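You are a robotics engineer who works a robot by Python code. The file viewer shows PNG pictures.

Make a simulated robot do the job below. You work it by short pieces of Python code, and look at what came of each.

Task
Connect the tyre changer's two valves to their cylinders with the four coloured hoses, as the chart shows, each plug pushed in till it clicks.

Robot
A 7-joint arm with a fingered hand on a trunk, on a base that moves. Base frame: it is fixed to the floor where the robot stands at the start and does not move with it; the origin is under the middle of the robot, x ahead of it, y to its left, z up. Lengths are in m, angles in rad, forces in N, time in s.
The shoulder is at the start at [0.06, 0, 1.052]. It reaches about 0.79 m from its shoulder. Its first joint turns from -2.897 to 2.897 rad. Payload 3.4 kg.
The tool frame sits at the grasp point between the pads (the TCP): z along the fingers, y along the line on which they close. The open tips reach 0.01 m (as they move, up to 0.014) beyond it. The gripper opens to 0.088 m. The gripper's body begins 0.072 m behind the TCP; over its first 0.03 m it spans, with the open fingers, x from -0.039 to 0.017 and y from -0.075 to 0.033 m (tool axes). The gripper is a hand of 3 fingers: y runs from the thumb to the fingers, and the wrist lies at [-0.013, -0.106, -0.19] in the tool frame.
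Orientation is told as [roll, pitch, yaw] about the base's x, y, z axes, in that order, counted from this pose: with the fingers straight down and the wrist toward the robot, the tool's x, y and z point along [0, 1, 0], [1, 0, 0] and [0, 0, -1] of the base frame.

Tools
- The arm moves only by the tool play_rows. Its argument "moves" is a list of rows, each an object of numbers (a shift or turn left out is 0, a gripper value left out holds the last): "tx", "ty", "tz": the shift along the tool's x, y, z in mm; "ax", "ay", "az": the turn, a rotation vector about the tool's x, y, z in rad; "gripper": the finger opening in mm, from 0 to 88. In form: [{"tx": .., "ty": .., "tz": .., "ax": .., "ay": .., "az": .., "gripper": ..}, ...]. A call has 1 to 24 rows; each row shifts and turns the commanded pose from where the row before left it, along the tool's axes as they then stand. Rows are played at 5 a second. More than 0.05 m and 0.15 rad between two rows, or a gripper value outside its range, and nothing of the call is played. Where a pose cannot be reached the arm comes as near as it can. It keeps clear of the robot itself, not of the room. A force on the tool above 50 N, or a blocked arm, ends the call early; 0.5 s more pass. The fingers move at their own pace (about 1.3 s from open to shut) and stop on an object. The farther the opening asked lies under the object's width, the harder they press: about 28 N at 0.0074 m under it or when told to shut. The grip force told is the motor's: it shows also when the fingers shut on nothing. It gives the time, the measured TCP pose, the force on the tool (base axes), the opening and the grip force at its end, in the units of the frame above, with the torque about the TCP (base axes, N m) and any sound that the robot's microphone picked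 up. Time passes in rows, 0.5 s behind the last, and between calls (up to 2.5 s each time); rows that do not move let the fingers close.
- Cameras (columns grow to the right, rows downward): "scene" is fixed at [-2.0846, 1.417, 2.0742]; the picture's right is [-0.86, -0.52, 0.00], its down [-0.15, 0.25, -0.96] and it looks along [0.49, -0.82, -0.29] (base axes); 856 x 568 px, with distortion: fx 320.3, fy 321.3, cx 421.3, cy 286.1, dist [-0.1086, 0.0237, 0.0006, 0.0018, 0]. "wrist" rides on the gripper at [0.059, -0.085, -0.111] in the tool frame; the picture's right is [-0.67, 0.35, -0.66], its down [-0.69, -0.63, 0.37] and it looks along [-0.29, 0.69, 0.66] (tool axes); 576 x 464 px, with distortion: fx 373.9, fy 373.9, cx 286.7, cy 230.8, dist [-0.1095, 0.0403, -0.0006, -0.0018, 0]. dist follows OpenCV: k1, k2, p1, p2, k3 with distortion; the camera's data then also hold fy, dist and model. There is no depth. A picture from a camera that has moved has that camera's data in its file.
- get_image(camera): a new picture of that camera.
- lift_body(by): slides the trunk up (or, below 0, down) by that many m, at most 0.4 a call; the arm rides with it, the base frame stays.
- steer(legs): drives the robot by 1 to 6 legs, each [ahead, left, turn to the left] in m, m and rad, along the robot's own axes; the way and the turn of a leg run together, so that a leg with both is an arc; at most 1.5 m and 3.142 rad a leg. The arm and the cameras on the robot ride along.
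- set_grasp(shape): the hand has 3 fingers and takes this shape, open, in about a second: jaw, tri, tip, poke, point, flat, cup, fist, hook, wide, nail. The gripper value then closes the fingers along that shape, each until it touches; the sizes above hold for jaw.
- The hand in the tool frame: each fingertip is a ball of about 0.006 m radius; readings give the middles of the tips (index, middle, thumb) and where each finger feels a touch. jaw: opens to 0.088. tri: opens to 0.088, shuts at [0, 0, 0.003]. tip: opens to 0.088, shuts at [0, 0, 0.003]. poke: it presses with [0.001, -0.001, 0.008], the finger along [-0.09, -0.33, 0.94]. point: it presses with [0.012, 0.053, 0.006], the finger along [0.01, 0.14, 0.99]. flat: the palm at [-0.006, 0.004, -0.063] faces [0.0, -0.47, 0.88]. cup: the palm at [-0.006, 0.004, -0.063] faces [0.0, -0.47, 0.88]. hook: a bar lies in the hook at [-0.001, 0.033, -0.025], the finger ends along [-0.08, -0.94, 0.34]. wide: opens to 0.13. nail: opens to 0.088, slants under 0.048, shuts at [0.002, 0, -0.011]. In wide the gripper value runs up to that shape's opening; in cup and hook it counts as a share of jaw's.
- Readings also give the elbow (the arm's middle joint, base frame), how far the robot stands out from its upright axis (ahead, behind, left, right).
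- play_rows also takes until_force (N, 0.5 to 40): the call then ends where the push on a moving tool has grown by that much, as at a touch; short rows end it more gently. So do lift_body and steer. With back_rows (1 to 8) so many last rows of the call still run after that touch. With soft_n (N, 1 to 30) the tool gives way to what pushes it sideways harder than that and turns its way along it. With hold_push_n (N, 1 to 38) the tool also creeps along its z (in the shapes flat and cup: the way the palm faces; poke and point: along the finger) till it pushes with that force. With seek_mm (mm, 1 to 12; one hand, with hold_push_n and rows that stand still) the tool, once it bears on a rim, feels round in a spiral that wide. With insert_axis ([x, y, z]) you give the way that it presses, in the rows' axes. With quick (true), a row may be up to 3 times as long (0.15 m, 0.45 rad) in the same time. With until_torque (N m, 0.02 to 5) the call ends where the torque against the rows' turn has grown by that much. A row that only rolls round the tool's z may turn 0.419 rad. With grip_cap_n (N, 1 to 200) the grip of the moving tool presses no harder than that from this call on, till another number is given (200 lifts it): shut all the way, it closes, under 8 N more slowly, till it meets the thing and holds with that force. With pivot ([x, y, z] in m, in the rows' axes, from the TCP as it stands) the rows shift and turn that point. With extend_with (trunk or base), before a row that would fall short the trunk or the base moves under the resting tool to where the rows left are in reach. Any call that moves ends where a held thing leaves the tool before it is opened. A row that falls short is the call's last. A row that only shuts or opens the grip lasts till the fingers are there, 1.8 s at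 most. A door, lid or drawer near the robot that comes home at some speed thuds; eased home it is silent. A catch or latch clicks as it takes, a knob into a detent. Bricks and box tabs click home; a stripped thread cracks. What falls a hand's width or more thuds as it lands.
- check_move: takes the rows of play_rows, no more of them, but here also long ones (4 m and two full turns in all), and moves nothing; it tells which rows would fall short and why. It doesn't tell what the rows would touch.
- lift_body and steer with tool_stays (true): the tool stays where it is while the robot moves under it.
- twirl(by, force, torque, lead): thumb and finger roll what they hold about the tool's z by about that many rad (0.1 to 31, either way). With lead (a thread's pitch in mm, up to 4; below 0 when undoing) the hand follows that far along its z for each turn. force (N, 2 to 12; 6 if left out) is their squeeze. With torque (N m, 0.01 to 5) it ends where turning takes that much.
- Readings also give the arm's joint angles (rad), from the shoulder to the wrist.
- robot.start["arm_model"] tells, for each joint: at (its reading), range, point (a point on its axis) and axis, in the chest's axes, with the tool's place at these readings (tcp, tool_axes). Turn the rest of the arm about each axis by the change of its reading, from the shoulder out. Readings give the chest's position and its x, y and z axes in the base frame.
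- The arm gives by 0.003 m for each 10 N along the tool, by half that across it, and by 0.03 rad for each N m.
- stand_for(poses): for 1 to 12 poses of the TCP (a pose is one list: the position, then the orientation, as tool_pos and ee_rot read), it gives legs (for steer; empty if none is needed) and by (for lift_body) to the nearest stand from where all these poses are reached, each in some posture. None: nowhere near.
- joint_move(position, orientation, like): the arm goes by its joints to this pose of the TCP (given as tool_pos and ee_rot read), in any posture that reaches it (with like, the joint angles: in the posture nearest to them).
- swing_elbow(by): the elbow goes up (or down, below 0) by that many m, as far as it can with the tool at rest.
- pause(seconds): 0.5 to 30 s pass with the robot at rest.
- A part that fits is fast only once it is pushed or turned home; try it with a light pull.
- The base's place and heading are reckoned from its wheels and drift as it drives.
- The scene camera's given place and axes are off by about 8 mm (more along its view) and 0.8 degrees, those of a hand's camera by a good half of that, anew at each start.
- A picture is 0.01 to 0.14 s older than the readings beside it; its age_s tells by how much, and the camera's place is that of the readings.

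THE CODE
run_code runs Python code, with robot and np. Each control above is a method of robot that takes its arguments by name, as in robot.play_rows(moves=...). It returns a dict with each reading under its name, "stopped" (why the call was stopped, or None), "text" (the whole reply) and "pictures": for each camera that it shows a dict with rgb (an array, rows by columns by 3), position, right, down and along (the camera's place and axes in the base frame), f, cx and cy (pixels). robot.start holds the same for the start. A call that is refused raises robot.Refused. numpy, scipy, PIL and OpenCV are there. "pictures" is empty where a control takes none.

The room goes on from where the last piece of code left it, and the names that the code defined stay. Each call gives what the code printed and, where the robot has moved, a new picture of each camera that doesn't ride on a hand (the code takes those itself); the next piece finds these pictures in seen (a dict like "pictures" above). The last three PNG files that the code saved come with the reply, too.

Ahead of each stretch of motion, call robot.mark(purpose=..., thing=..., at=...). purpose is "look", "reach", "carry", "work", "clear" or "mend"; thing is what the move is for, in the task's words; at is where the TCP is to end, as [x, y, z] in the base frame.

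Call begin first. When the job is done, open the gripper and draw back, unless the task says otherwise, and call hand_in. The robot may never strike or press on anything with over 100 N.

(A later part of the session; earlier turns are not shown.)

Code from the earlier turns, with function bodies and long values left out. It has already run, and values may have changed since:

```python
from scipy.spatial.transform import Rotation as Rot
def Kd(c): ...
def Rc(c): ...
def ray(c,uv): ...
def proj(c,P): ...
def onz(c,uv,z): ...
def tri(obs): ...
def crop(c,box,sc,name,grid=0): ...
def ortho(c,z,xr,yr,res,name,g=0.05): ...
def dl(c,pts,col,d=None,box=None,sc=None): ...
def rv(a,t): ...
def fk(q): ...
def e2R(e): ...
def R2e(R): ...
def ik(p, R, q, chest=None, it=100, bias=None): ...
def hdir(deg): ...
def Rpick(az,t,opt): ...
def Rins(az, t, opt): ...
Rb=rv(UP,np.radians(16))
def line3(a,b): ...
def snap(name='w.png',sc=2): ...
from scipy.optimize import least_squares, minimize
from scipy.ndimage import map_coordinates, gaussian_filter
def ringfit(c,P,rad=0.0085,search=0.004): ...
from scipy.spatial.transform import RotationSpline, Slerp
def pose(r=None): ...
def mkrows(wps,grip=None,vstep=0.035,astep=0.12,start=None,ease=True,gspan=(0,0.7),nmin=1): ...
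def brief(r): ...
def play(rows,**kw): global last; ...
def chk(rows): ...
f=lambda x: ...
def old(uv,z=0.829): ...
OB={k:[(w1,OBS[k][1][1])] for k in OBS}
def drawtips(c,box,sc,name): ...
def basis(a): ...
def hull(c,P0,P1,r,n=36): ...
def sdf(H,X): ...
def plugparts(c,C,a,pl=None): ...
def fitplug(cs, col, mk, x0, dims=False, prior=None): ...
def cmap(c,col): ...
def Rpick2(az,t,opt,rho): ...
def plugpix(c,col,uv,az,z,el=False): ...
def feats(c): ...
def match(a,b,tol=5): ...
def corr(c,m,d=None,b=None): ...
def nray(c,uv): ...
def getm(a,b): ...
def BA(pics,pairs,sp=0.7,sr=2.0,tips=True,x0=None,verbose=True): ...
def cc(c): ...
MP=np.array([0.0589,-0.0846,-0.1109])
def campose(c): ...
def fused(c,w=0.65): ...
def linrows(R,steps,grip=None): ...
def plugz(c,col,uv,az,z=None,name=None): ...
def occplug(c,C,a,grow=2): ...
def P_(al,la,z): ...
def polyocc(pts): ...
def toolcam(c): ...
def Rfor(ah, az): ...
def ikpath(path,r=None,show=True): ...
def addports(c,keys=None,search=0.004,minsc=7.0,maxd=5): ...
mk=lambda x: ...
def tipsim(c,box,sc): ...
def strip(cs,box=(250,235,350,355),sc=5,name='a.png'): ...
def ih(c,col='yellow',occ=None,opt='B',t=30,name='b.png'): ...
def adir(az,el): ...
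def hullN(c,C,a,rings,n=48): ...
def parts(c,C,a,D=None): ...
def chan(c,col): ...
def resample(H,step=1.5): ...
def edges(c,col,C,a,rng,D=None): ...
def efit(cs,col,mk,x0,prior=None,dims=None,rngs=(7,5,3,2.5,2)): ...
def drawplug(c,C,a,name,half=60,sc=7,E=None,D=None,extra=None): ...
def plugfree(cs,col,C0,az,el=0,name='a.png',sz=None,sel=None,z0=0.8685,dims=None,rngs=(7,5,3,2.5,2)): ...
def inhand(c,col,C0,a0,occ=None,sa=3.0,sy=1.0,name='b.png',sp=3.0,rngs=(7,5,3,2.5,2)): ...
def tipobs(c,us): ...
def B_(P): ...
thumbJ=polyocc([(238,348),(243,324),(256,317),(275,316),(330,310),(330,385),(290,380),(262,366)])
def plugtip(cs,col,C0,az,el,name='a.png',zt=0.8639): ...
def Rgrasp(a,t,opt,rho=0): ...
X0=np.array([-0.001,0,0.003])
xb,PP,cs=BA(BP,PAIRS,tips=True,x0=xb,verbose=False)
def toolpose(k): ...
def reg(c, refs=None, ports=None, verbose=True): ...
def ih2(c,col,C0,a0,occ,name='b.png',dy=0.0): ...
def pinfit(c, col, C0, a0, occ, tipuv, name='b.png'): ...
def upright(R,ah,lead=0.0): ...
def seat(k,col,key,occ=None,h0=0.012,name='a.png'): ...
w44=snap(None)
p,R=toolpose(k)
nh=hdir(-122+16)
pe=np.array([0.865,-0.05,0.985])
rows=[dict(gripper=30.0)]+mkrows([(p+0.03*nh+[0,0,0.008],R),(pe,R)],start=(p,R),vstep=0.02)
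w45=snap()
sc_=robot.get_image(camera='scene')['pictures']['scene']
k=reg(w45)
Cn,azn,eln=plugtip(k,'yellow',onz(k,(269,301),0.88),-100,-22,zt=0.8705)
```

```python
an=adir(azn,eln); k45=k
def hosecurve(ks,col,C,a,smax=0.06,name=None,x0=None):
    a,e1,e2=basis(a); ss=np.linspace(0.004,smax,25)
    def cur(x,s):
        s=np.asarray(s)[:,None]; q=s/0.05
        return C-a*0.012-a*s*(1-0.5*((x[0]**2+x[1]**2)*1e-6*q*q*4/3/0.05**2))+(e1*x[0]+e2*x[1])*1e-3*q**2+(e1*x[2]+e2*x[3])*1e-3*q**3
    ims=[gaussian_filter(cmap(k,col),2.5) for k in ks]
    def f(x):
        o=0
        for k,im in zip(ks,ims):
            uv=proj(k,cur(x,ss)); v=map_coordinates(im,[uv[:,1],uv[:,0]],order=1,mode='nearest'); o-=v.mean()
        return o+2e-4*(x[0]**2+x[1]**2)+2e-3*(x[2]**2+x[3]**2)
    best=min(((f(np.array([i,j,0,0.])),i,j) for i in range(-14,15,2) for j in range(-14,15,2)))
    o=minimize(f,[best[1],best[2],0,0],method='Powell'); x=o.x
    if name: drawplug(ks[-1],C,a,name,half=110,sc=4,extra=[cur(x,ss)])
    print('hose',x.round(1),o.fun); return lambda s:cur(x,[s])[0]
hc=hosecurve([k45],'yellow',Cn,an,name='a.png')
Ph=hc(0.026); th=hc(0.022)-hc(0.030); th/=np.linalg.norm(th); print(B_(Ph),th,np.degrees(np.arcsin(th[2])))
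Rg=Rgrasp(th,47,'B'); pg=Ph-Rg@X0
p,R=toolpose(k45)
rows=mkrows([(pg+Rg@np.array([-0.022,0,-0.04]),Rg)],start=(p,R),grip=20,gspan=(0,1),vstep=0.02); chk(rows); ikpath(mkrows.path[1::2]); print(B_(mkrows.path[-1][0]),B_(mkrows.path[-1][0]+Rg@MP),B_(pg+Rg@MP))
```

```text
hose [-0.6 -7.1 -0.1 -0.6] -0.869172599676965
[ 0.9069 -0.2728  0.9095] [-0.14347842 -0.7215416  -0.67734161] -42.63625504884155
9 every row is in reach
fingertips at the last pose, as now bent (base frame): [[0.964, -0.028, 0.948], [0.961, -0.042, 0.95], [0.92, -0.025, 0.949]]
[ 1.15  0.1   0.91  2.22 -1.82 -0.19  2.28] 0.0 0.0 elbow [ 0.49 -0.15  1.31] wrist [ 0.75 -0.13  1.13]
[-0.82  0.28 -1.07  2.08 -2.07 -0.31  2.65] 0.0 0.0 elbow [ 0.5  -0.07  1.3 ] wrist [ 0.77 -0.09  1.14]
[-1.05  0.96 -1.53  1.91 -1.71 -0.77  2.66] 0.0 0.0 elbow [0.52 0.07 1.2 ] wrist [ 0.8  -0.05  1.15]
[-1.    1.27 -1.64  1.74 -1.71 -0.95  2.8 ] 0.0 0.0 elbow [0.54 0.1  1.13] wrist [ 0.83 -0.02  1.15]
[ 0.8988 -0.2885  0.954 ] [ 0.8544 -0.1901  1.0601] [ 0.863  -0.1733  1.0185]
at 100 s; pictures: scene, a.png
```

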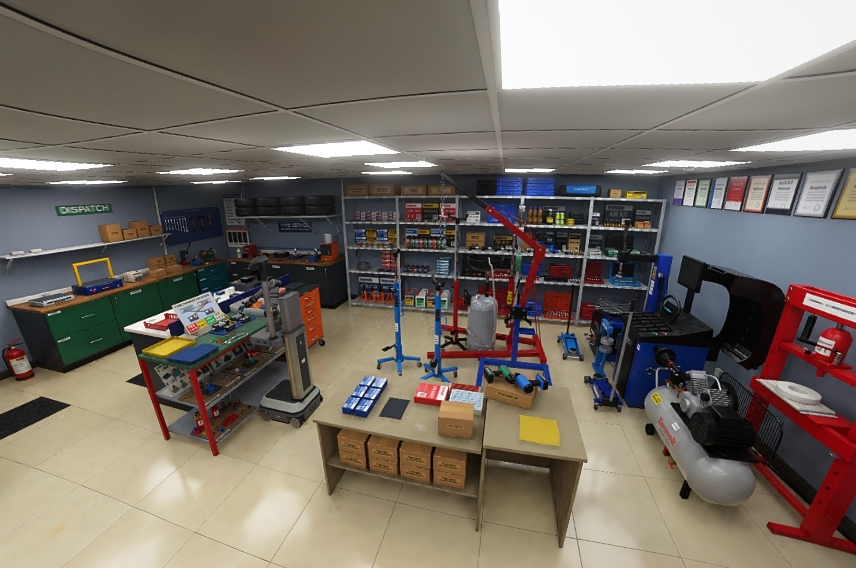

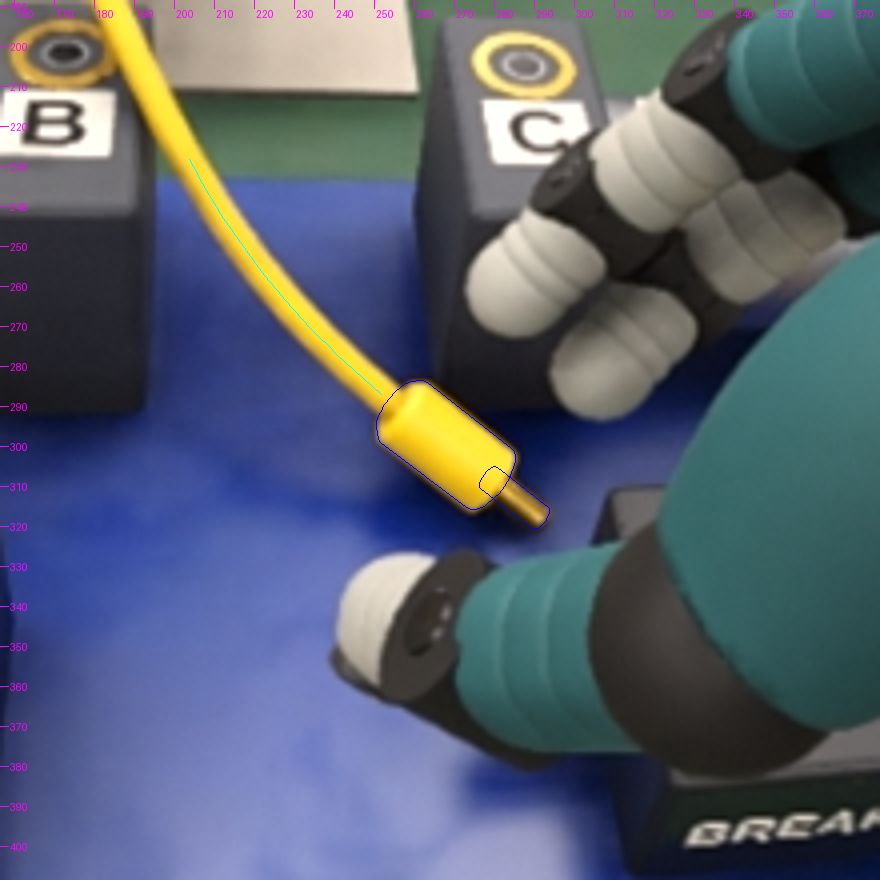

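```python
robot.mark(purpose='reach',thing='yellow hose, second end',at=pg.tolist())
play(rows); w46=snap(); addports(w46,['B','C'],maxd=8); k=reg(w46); k['occ']=thumbJ
Cn,azn,eln=plugfree([k45,k],'yellow',Cn,azn,el=eln,name=None); an=adir(azn,eln)
hc=hosecurve([k45,k],'yellow',Cn,an,name='a.png')
```

```text
stopped None
time_s 102.5
tool_pos [0.9426, -0.0287, 0.9518]
ee_rot [-0.073, -0.001, -0.196]
contact_force [0.5, -0.1, -0.1]
moment [-0.01, -0.01, 0.02]
finger_gap 0.0182
grasp_force 0.0
fingertips [[0.0044, 0.0155, 0.0035], [-0.0091, 0.0157, 0.0037], [-0.0005, -0.0159, 0.0033]]
joint angles [-0.944, 0.916, -1.33, 1.696, -2.208, -0.654, 3.005]
elbow [0.5376, 0.0562, 1.2043]
   joints allow a turn about the tool's z of: [0.0, -2.094]
   robot x, y, heading: [0.3829, -0.1507, 0.276]
   chest position: [0.3784, -0.1464, 1.0514]
B [150.  145.9] [0.8 0.6] 8.93 12.1 True
C [291.8 219.7] [ 0.2 -0.2] 8.69 9.5 True
reg [-0.  -0.1 -0.4  1.  -0.4  1. ] [67, 69, 23, 18] 2 tool [ 0.9433 -0.0292  0.952 ] read [ 0.9426 -0.0287  0.9518]
plug [ 0.9463 -0.0418  0.8829] az -98.8 el -31.0 err 0.247 []
hose [-4.9 -6.2 -0.6 -0.2] -1.845790788720555
at 103 s; pictures: scene, w.png, a.png
```

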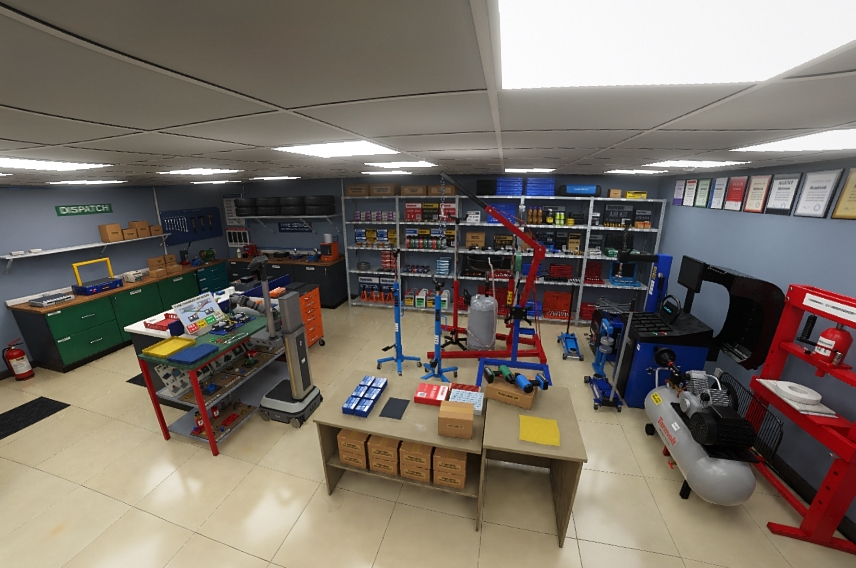

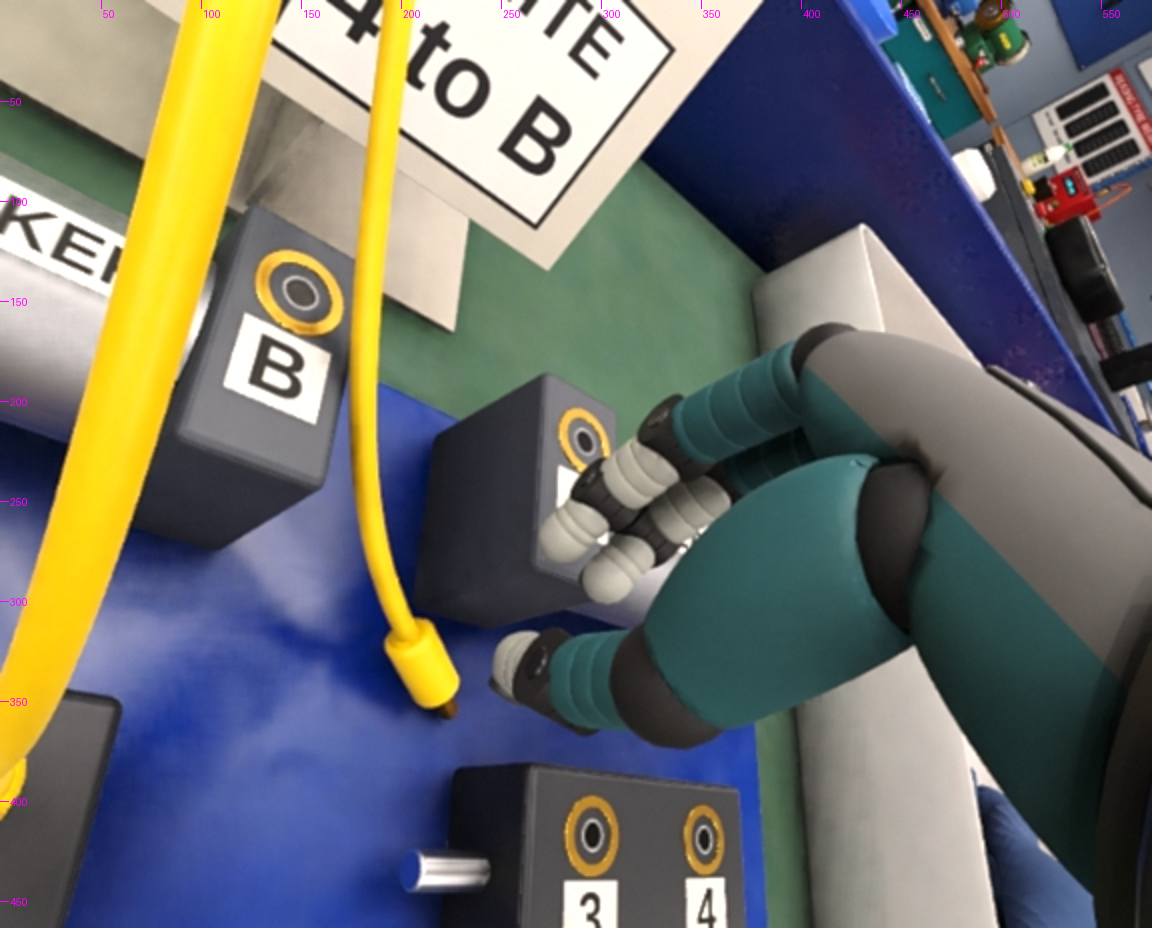

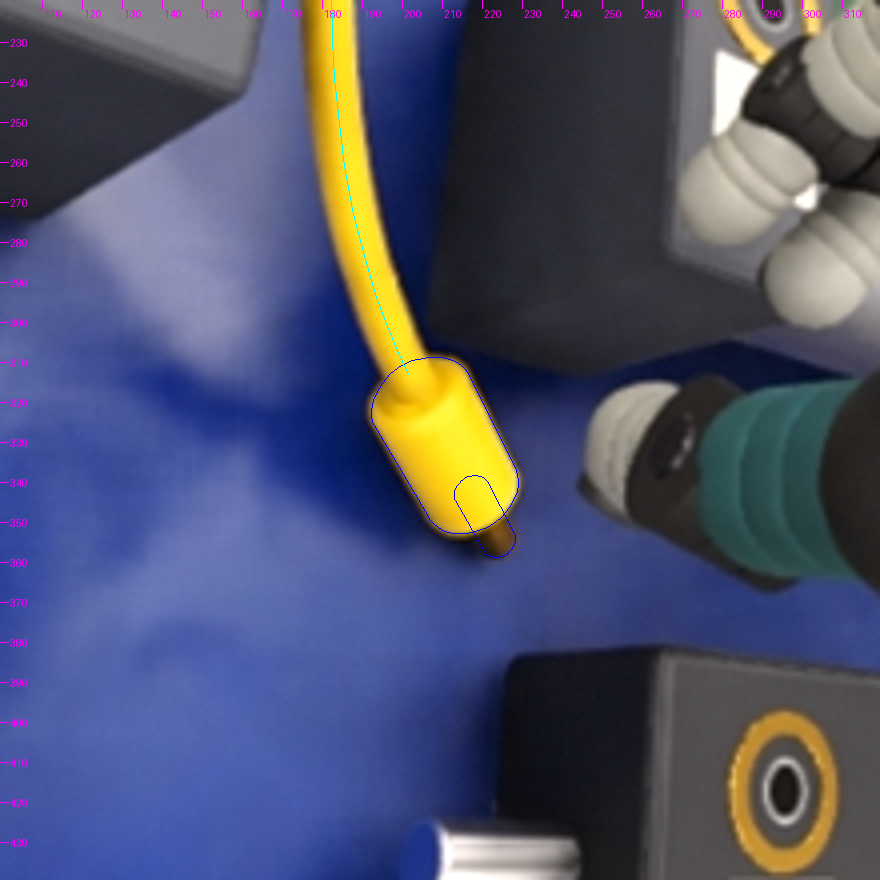

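```python
addports(w46,['p3','p4'],maxd=8); OB['C']=[o for o in OB['C'] if o[0] is not w46]; k=reg(w46); k46=k
Cn,azn,eln=plugfree([k45,k],'yellow',Cn,azn,el=eln,name=None); an=adir(azn,eln); hc=hosecurve([k45,k],'yellow',Cn,an)
def polytri(ka,pa,kb,pb):
    # points pa in picture a against the polyline pb in picture b
    pb=np.array(pb,float); s=np.linspace(0,len(pb)-1,300); Q=np.c_[np.interp(s,range(len(pb)),pb[:,0]),np.interp(s,range(len(pb)),pb[:,1])]; B=ray(kb,Q); t=kb['position']-ka['position']; out=[]
    for u in pa:
        A=ray(ka,u); n=np.cross(t,A); i=np.argmin(np.abs(B@n)); out.append(tri([(ka,u),(kb,Q[i])])[0])
    return np.array(out)
S1=polytri(k,[(12,330),(40,250),(70,150),(95,70),(115,5)],k45,[(103,305),(92,260),(80,205),(70,145),(62,85),(59,40),(66,17)]); print((S1@Rb).round(3))
Ph=hc(0.027); th=hc(0.023)-hc(0.031); th/=np.linalg.norm(th); print(B_(Ph),th,np.degrees(np.arcsin(th[2])))
Rg=Rgrasp(th,47,'B'); pg=Ph-Rg@X0; cam=pg+Rg@MP; print('cam',B_(cam),np.linalg.norm(S1-cam,axis=1).round(3))
for nm,q in (('midtip',[-0.009,0.016,0.003]),('midDIP',[-0.008,0.026,-0.012]),('midPIP',[-0.006,0.038,-0.03])): print(nm,B_(pg+Rg@np.array(q)))
p,R=toolpose(k)
ah=Rg.T@th; Ri=Rfor(ah,-120+16); pe=PP['C']+[0,0,0.012]-Ri@(X0+ah*0.065)
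rows=mkrows([(pg,Rg)],start=(p,R),vstep=0.012); chk(rows)
rows2=mkrows([(pg,Rg),(pg+[-0.008,0.003,0.04],Rg),(pe+[-0.02,0.01,0.005],Slerp([0,1],Rot.from_matrix([Rg,Ri]))(0.7).as_matrix()),(pe,Ri),(pe-[0,0,0.03],Ri)],start=(p,R)); chk(rows2); ikpath(mkrows.path[1::2])
```

```text
p3 [295.8 417.3] [0.2 1.2] 8.93 10.5 True
p4 [351.8 419.4] [0.4 0.9] 8.91 9.9 True
reg [ 0.2  0.  -0.4  0.6 -0.2  1. ] [67, 69, 23, 18] 3 tool [ 0.9435 -0.0291  0.952 ] read [ 0.9426 -0.0287  0.9518]
plug [ 0.9465 -0.0418  0.8828] az -98.9 el -30.9 err 0.239 []
hose [-4.6 -6.5 -0.5 -0. ] -1.8461449253094022
[[ 0.867 -0.197  0.967]
 [ 0.877 -0.194  0.989]
 [ 0.888 -0.192  1.005]
 [ 0.896 -0.19   1.015]
 [ 0.903 -0.188  1.021]]
[ 0.914  -0.2722  0.9037] [-0.28229111 -0.77153916 -0.57012197] -34.758731396112424
cam [ 0.8944 -0.1555  1.0023] [0.061 0.044 0.037 0.036 0.039]
midtip [ 0.9223 -0.2879  0.9054]
midDIP [ 0.9329 -0.2905  0.9198]
midPIP [ 0.946  -0.2929  0.937 ]
7 would fall short: row 4, 5, 6, 7 (row 4: joint 7 at its end (1 is at the shoulder); short by 0.003 m and 0.017 rad; another posture of the arm reaches the last pose; with extend_with the robot looks for a place from which the rows are in reach)
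fingertips at the last pose, as now bent (base frame): [[0.969, -0.01, 0.901], [0.964, -0.023, 0.904], [0.937, -0.003, 0.903]]
14 would fall short: row 2, 3 (row 2: joint 7 at its end (1 is at the shoulder); short by 0.01 m and 0.035 rad; another posture of the arm reaches the last pose; with extend_with the robot looks for a place from which the rows are in reach)
fingertips at the last pose, as now bent (base frame): [[1.025, -0.041, 0.976], [1.023, -0.051, 0.967], [0.993, -0.037, 0.974]]
[-0.95  1.59 -1.73  1.55 -1.69 -1.08  3.  ] 0.003 0.09 elbow [0.56 0.1  1.05] wrist [0.86 0.04 1.1 ]
[-0.92  1.64 -1.89  1.51 -1.69 -1.25  3.  ] 0.005 0.15 elbow [0.56 0.1  1.05] wrist [0.86 0.05 1.14]
[-0.92  1.38 -1.77  1.58 -1.68 -1.13  3.  ] 0.002 0.05 elbow [0.56 0.1  1.11] wrist [0.85 0.   1.17]
[-0.85  1.14 -1.62  1.6  -1.63 -1.03  2.93] 0.0 0.0 elbow [0.57 0.07 1.16] wrist [ 0.86 -0.05  1.19]
[-0.71  0.92 -1.4   1.62 -1.55 -0.93  2.78] 0.0 0.0 elbow [0.58 0.03 1.21] wrist [ 0.86 -0.1   1.17]
[-0.45  0.76 -1.08  1.61 -1.43 -0.87  2.59] 0.0 0.0 elbow [ 0.6  -0.02  1.23] wrist [ 0.87 -0.15  1.14]
[-0.31  0.72 -0.86  1.64 -1.36 -0.79  2.44] 0.0 0.0 elbow [ 0.61 -0.05  1.23] wrist [ 0.87 -0.15  1.11]
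at 103 s; pictures: scene
```

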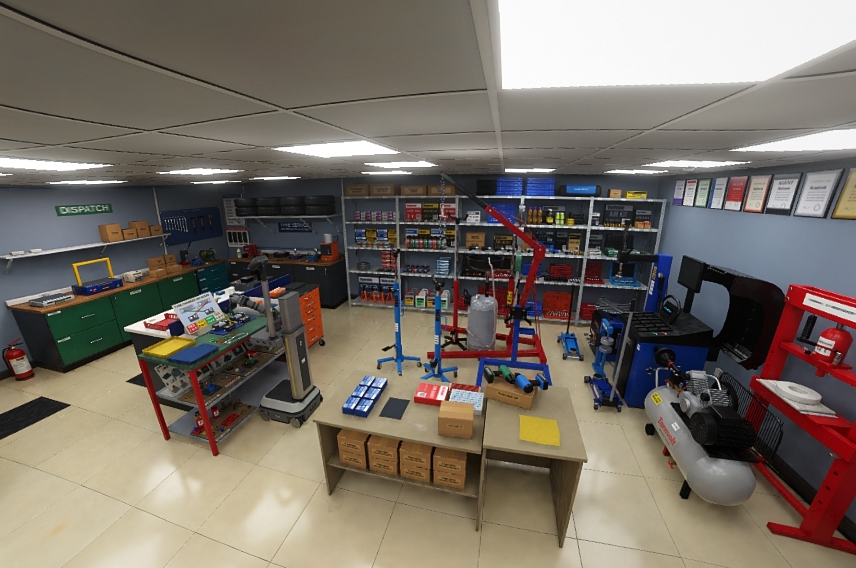

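```python
S1x=np.r_[[PP['p2']+[0,0,0.025]],S1]
def segd(A,B,P):
    t=np.clip(((P-A)@(B-A))/((B-A)@(B-A)),0,1); return np.linalg.norm(A+t[:,None]*(B-A)-P,axis=1).min()
for t in (35,42):
  for rho in (10,20,30):
    Rg=Rgrasp(th,t,'B',rho); pg=Ph-Rg@X0; cam=pg+Rg@MP; body=pg+Rg@np.array([0.0,-0.055,-0.11])
    m=robot.check_move(moves=mkrows([(pg+Rg@np.array([-0.013,0,-0.015]),Rg),(pg,Rg)],start=(p,R),vstep=0.012))['text'].split('\n')[0]
    print(t,rho,'cam',B_(cam),round(segd(cam,body,S1x),3),m[:110])
```

```text
35 10 cam [ 0.8792 -0.1611  1.0045] 0.017 would fall short: row 4, 5 (row 4: joint 7 at its end (1 is at the shoulder); short by 0.009 m and 0.087 rad; 
35 20 cam [ 0.88   -0.1497  0.9906] 0.015 would fall short: row 4, 5, 6, 7 (row 4: joint 7 at its end (1 is at the shoulder); short by 0.007 m and 0.105
35 30 cam [ 0.8834 -0.1398  0.9761] 0.02 would fall short: row 4, 5, 6, 7, 8, 9 (row 4: joint 7 at its end (1 is at the shoulder); short by 0.006 m and
42 10 cam [ 0.8891 -0.1519  0.9965] 0.011 would fall short: row 3, 4, 5, 6 (row 3: joint 7 at its end (1 is at the shoulder); short by 0.006 m and 0.07 
42 20 cam [ 0.8916 -0.1422  0.9831] 0.008 would fall short: row 3, 4, 5, 6, 7 (row 3: joint 7 at its end (1 is at the shoulder); short by 0.004 m and 0.
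42 30 cam [ 0.8965 -0.1341  0.9694] 0.015 would fall short: row 3, 4, 5, 6, 7, 9 (row 3: joint 7 at its end (1 is at the shoulder); short by 0.004 m and
at 103 s; pictures: scene
```

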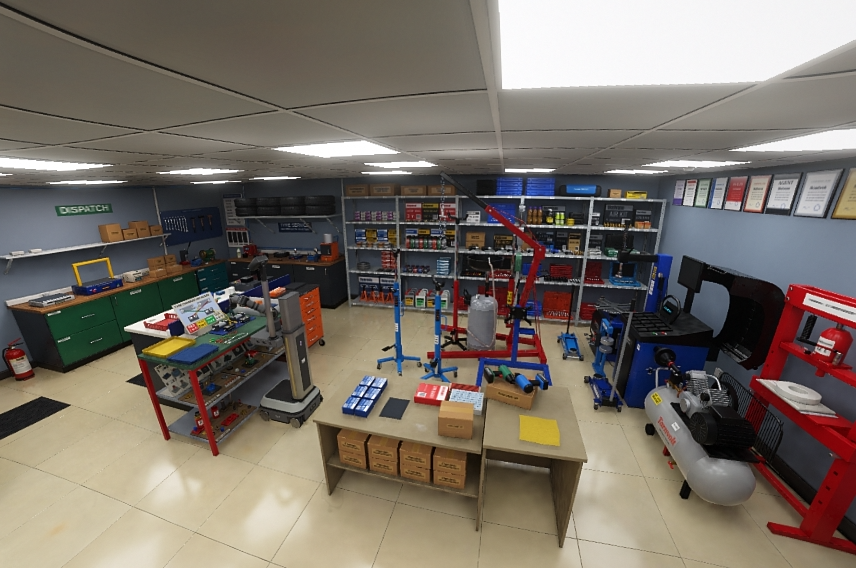

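```python
for az in (-95,-102):
 for tl in (-8,-2,4):
  for rho in (0,10):
    Rg=Rpick2(az,tl,'B',rho); pg=Ph-Rg@X0; cam=pg+Rg@MP; body=pg+Rg@np.array([0.0,-0.055,-0.11]); a_=Rg.T@th
    m=robot.check_move(moves=mkrows([(pg+Rg@np.array([-0.013,0,-0.015]),Rg),(pg,Rg)],start=(p,R),vstep=0.012))['text'].split('\n')[0]
    print(az,tl,rho,'lean',np.degrees(np.arctan2(a_[2],-a_[0])).round(),'skew',np.degrees(np.arcsin(a_[1])).round(),'cam',B_(cam).round(3),round(segd(cam,body,S1x),3),'DIP',B_(pg+Rg@np.array([-0.008,0.026,-0.012])).round(3),m[:40])
```

```text
-95 -8 0 lean 28.0 skew -12.0 cam [ 0.851 -0.201  1.025] 0.044 DIP [ 0.935 -0.29   0.918] every row is in reach
-95 -8 10 lean 25.0 skew -18.0 cam [ 0.832 -0.194  1.008] 0.048 DIP [ 0.932 -0.289  0.922] every row is in reach
-95 -2 0 lean 34.0 skew -12.0 cam [ 0.855 -0.19   1.02 ] 0.036 DIP [ 0.936 -0.288  0.918] every row is in reach
-95 -2 10 lean 31.0 skew -18.0 cam [ 0.838 -0.183  1.003] 0.041 DIP [ 0.933 -0.288  0.923] every row is in reach
-95 4 0 lean 40.0 skew -12.0 cam [ 0.859 -0.179  1.013] 0.029 DIP [ 0.936 -0.287  0.919] every row is in reach
-95 4 10 lean 37.0 skew -18.0 cam [ 0.843 -0.172  0.997] 0.034 DIP [ 0.933 -0.286  0.923] every row is in reach
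-102 -8 0 lean 27.0 skew -7.0 cam [ 0.86  -0.194  1.025] 0.035 DIP [ 0.933 -0.292  0.918] every row is in reach
-102 -8 10 lean 26.0 skew -12.0 cam [ 0.842 -0.185  1.008] 0.039 DIP [ 0.93  -0.291  0.922] every row is in reach
-102 -2 0 lean 33.0 skew -7.0 cam [ 0.866 -0.183  1.02 ] 0.027 DIP [ 0.934 -0.291  0.918] every row is in reach
-102 -2 10 lean 32.0 skew -12.0 cam [ 0.849 -0.174  1.003] 0.032 DIP [ 0.931 -0.29   0.923] every row is in reach
-102 4 0 lean 39.0 skew -7.0 cam [ 0.871 -0.173  1.013] 0.02 DIP [ 0.934 -0.29   0.919] every row is in reach
-102 4 10 lean 38.0 skew -12.0 cam [ 0.856 -0.164  0.997] 0.025 DIP [ 0.932 -0.288  0.923] every row is in reach
at 103 s; pictures: scene
```

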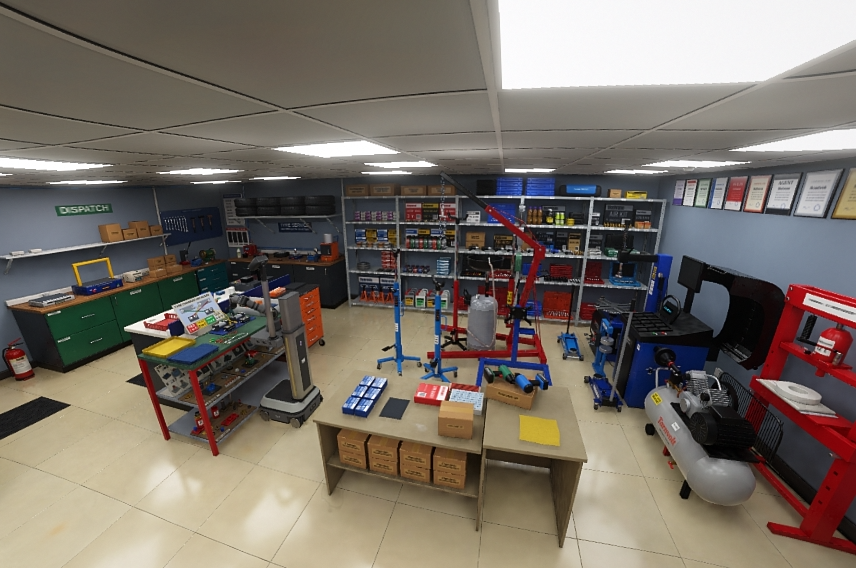

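```python
Rg=Rpick2(-98,-2,'B',0); pg=Ph-Rg@X0
rows=mkrows([(pg+[0,0,0.027],Rg),(pg,Rg)],start=(p,R),vstep=0.011); chk(rows)
play(rows,until_force=4); w47=snap(); addports(w47,['B'],maxd=10); k=reg(w47); k['occ']=thumbJ
p,R=toolpose(k); print(R.T@(Ph-p))
drawplug(k,Cn,an,'a.png',half=110,sc=4,extra=[[hc(s) for s in np.linspace(0.002,0.06,20)]])
```

```text
8 every row is in reach
fingertips at the last pose, as now bent (base frame): [[0.969, -0.006, 0.903], [0.967, -0.02, 0.902], [0.936, -0.006, 0.904]]
stopped None
time_s 105.5
tool_pos [0.954, -0.0057, 0.9069]
ee_rot [0.032, 0.007, -0.141]
contact_force [0.3, -0.6, -0.8]
moment [0.0, -0.03, 0.02]
finger_gap 0.0182
grasp_force 0.0
fingertips [[0.0044, 0.0155, 0.0035], [-0.0091, 0.0157, 0.0037], [-0.0005, -0.0159, 0.0033]]
joint angles [-0.841, 0.915, -1.162, 1.7, -2.0, -0.552, 2.836]
elbow [0.5573, 0.0479, 1.1996]
   joints allow a turn about the tool's z of: [0.0, -2.094]
   robot x, y, heading: [0.3829, -0.1507, 0.276]
   chest position: [0.3785, -0.1463, 1.0515]
B [240.4 145.5] [ 5.3 -4.6] 9.47 14.0 False
reg [ 0.  -0.6  0.1 -0.1 -0.4 -1.2] [95, 26, 40] 0 tool [ 0.9539 -0.0077  0.9079] read [ 0.954  -0.0057  0.9069]
[-2.20277981e-03  1.37531123e-05  4.18397944e-03]
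at 105 s; pictures: scene, w.png, a.png
```

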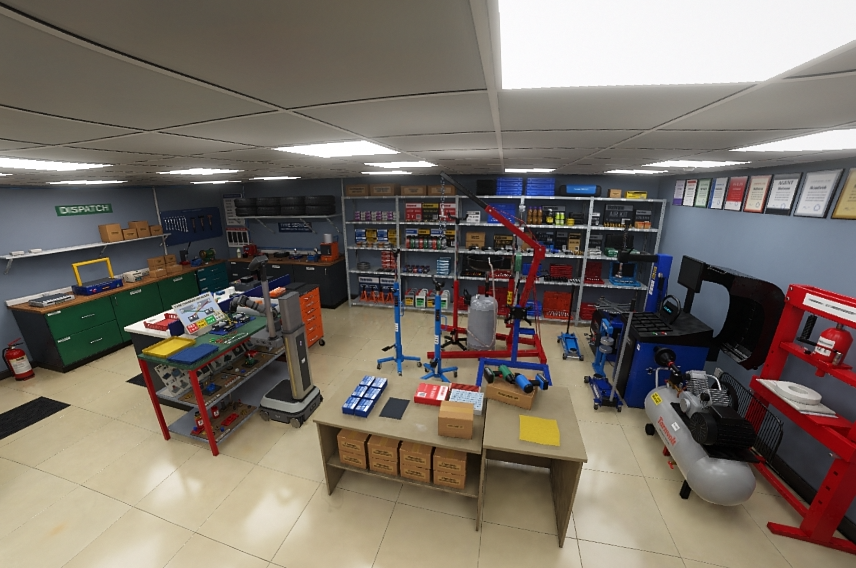

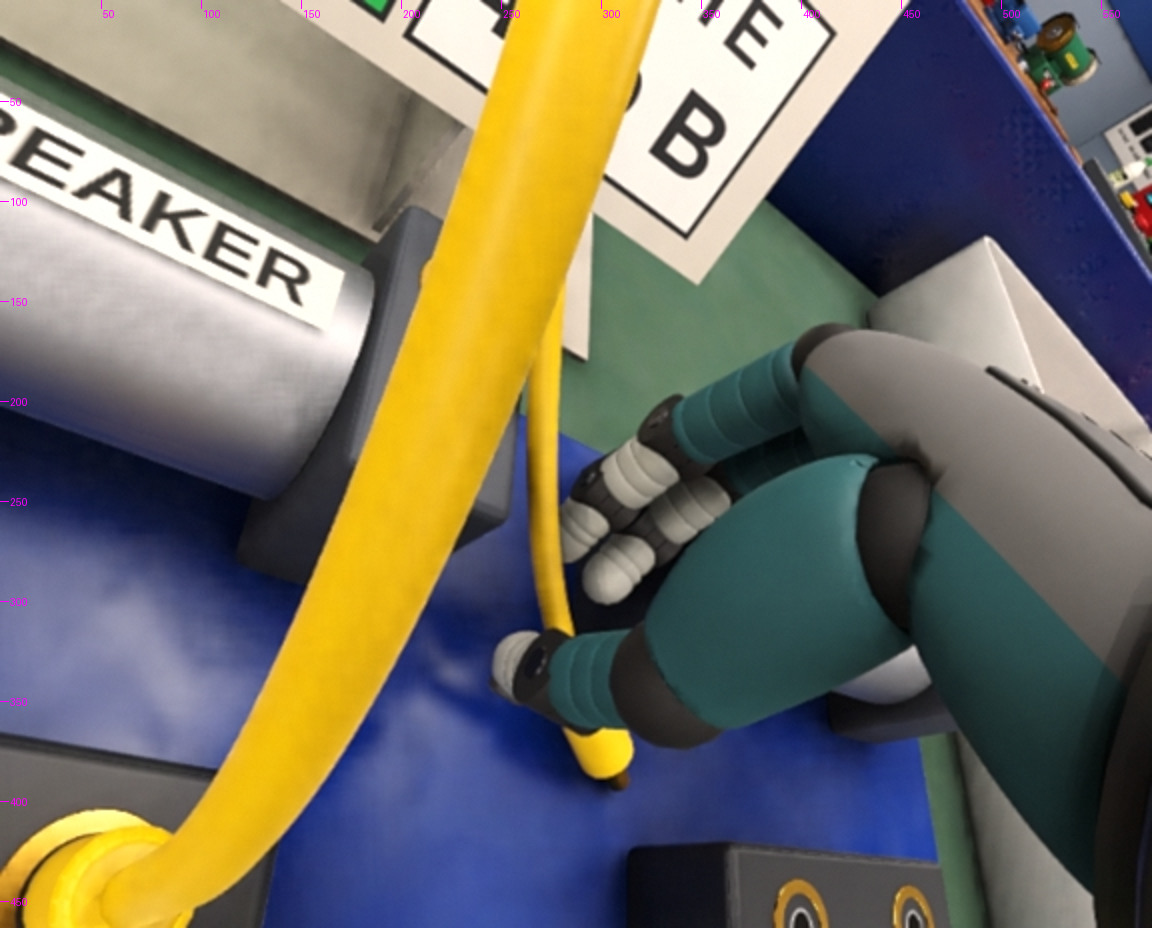

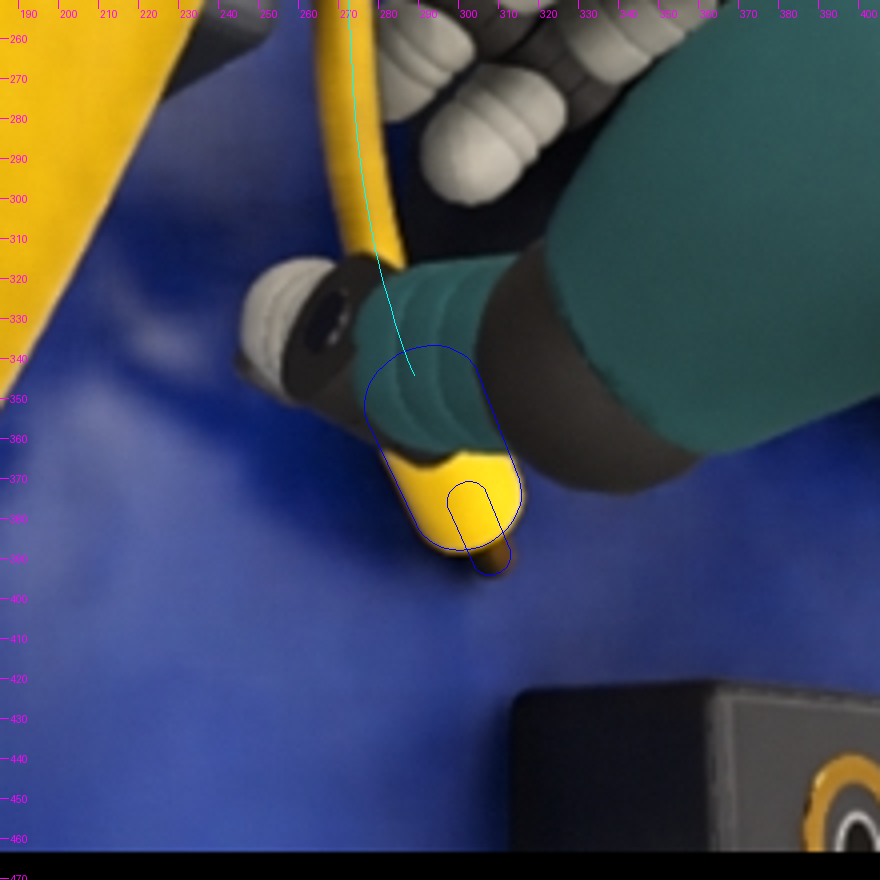

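```python
play([dict(tx=0.6,tz=0.9,gripper=14.0)]+[dict(gripper=0.0)]*3,grip_cap_n=20); w48=snap(None)
strip([w47,w48],box=(235,260,345,410),sc=6)
```

```text
stopped None
time_s 107.4
tool_pos [0.9537, -0.0072, 0.9047]
ee_rot [0.032, 0.009, -0.141]
contact_force [-0.1, 0.3, -0.7]
moment [0.01, 0.01, -0.02]
finger_gap 0.0001
grasp_force 19.8
fingertips [[0.0047, 0.0034, 0.0043], [-0.0091, -0.0061, -0.0006], [0.0013, -0.0074, 0.0039]]
joint angles [-0.84, 0.916, -1.159, 1.7, -1.997, -0.55, 2.834]
elbow [0.5571, 0.0464, 1.2006]
   mean force: [0.17, -0.19, 0.1]
   joints allow a turn about the tool's z of: [0.0, -2.094]
   robot x, y, heading: [0.3829, -0.1507, 0.276]
   chest position: [0.3785, -0.1463, 1.0515]
at 107 s; pictures: scene, a.png
```

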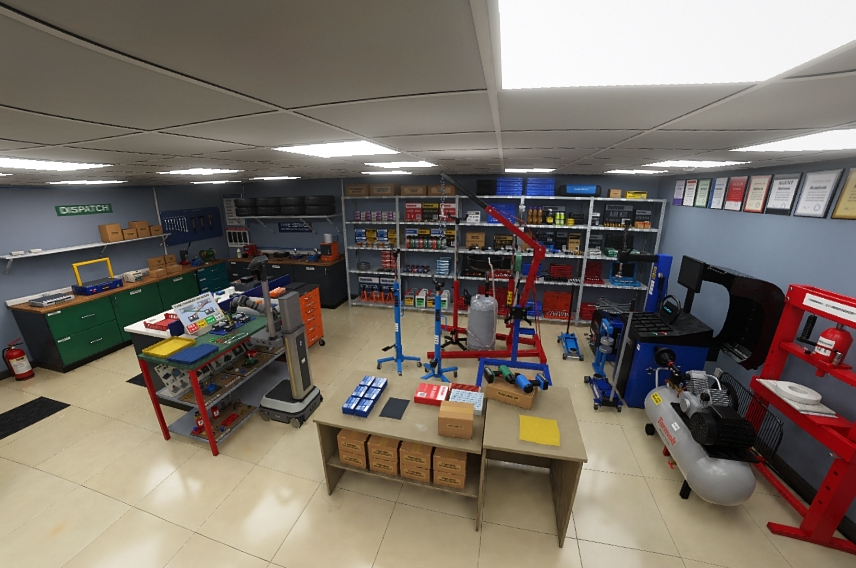

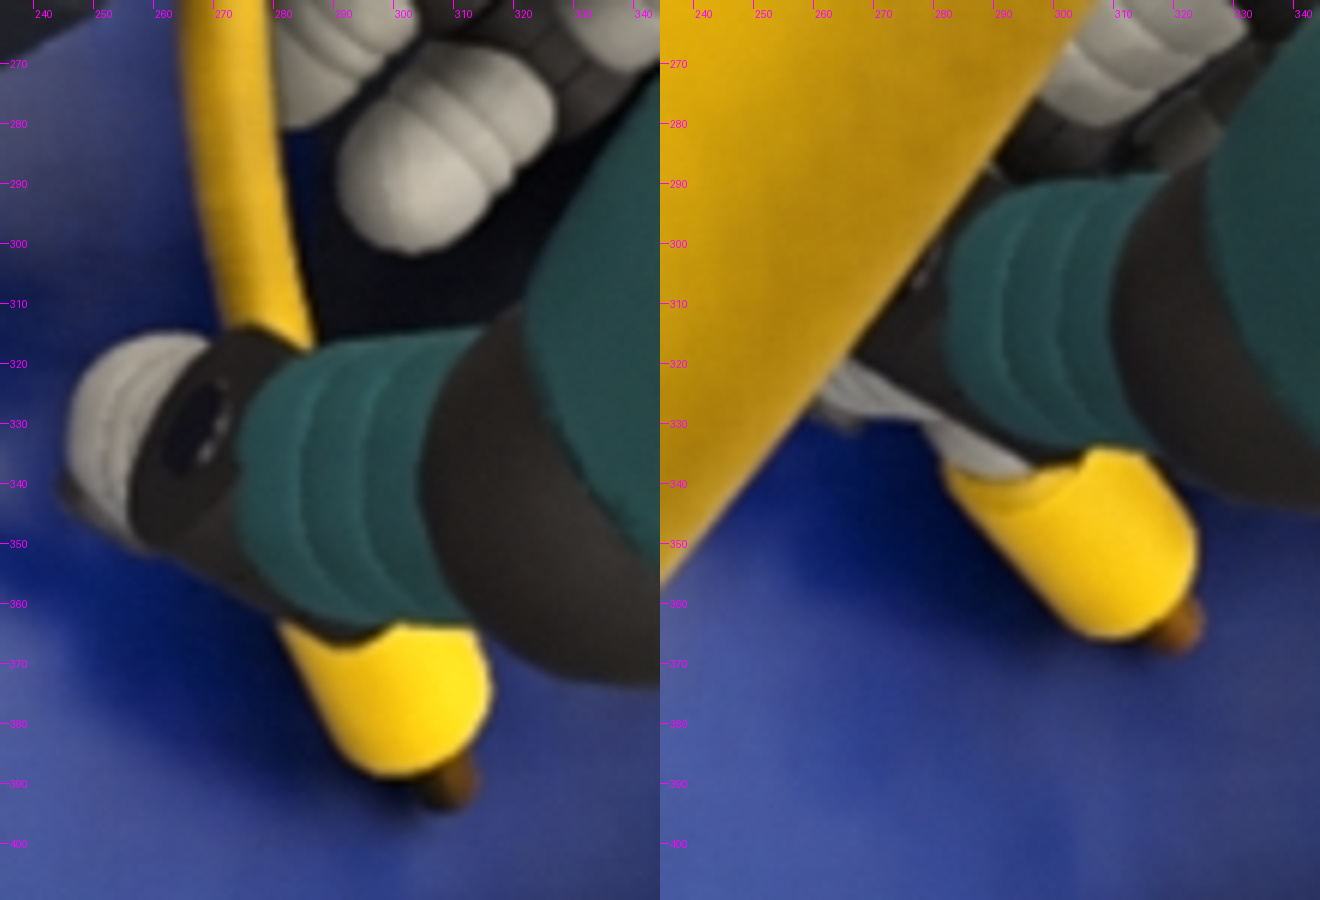

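```python
w49=snap(); k=reg(w49); k['occ']=polyocc([(200,300),(340,280),(340,343),(320,338),(305,337),(295,342),(278,338),(250,345),(200,400)])
C_,az_,el_=plugtip(k,'yellow',onz(k,(303,348),0.883),-99,-31,zt=0.8705)
p,R=toolpose(k); print(R.T@(C_-p),R.T@adir(az_,el_))
```

```text
reg [ 0.2  0.1 -0.4  0.9  0.6 -0.5] [180, 98, 20, 44] 0 tool [ 0.9541 -0.0079  0.9065] read [ 0.9537 -0.0072  0.9047]
plug [ 0.9573 -0.0426  0.8817] [ 0.9084 -0.3048  0.8817] az -87.2 el -25.5 err 0.149
[-0.03476549  0.0082584   0.02360801] [-0.89963783  0.17451999  0.4002431 ]
at 108 s; pictures: w.png, a.png
```

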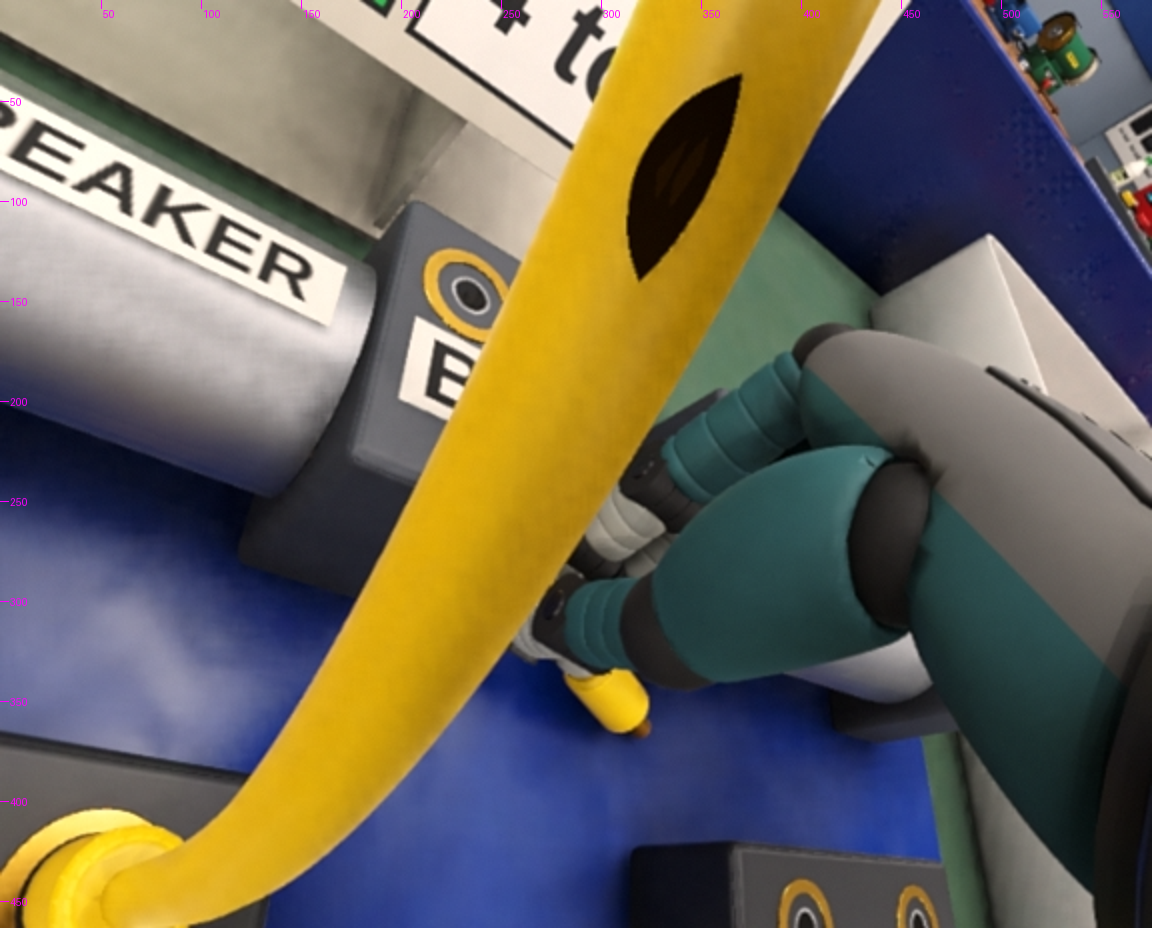

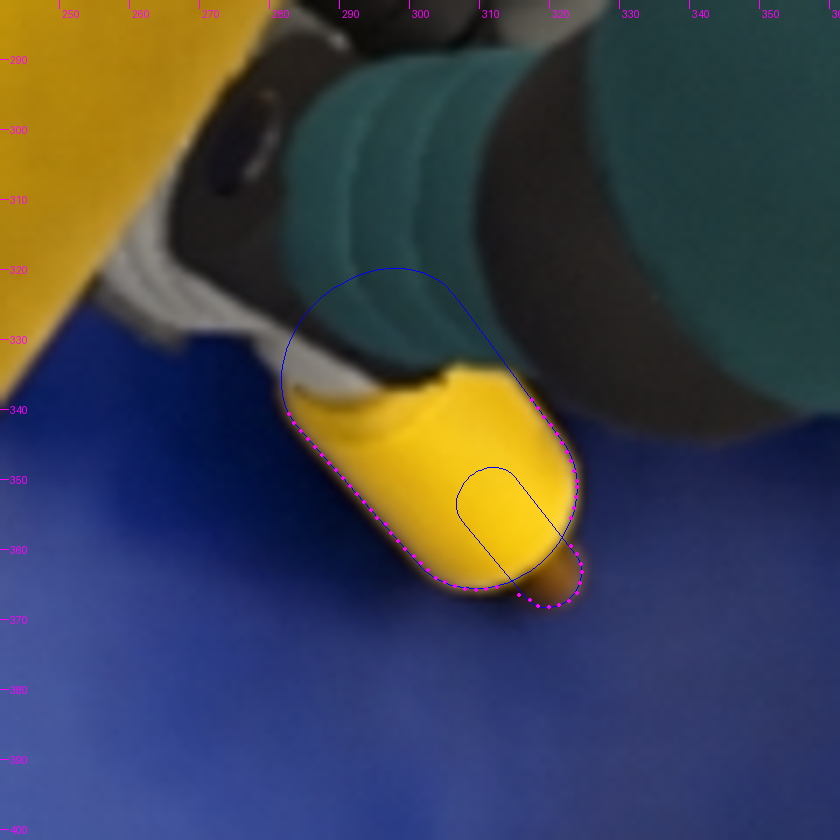

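```python
robot.mark(purpose='mend',thing='yellow hose, second end',at=(p-0.055*R[:,1]).tolist())
play([dict(gripper=22.0),dict(gripper=22.0)]); w50=snap(); k=reg(w50); k['occ']=polyocc([(240,345),(245,315),(340,305),(340,375),(315,366),(295,370),(278,365)])
```

```text
stopped None
time_s 109.1
tool_pos [0.9543, -0.0073, 0.9041]
ee_rot [0.032, 0.007, -0.14]
contact_force [-0.1, 1.5, 0.1]
moment [-0.03, -0.07, 0.12]
finger_gap 0.0264
grasp_force 0.1
fingertips [[0.0051, 0.0165, 0.0032], [-0.0099, 0.0225, 0.004], [0.0004, -0.0174, 0.0013]]
joint angles [-0.84, 0.915, -1.159, 1.7, -1.997, -0.548, 2.831]
elbow [0.5571, 0.0464, 1.2006]
   mean force: [-0.61, 0.64, 0.27]
   touch: [-, [-0.0158, 0.0419, -0.0213], -]
   joints allow a turn about the tool's z of: [0.0, -2.094]
   robot x, y, heading: [0.3829, -0.1507, 0.276]
   chest position: [0.3785, -0.1461, 1.0515]
reg [-1.2  0.1 -1.5  0.3 -0.3  0.1] [45, 158, 102, 22] 0 tool [ 0.9544 -0.0071  0.9064] read [ 0.9543 -0.0073  0.9041]
at 109 s; pictures: scene, w.png
```

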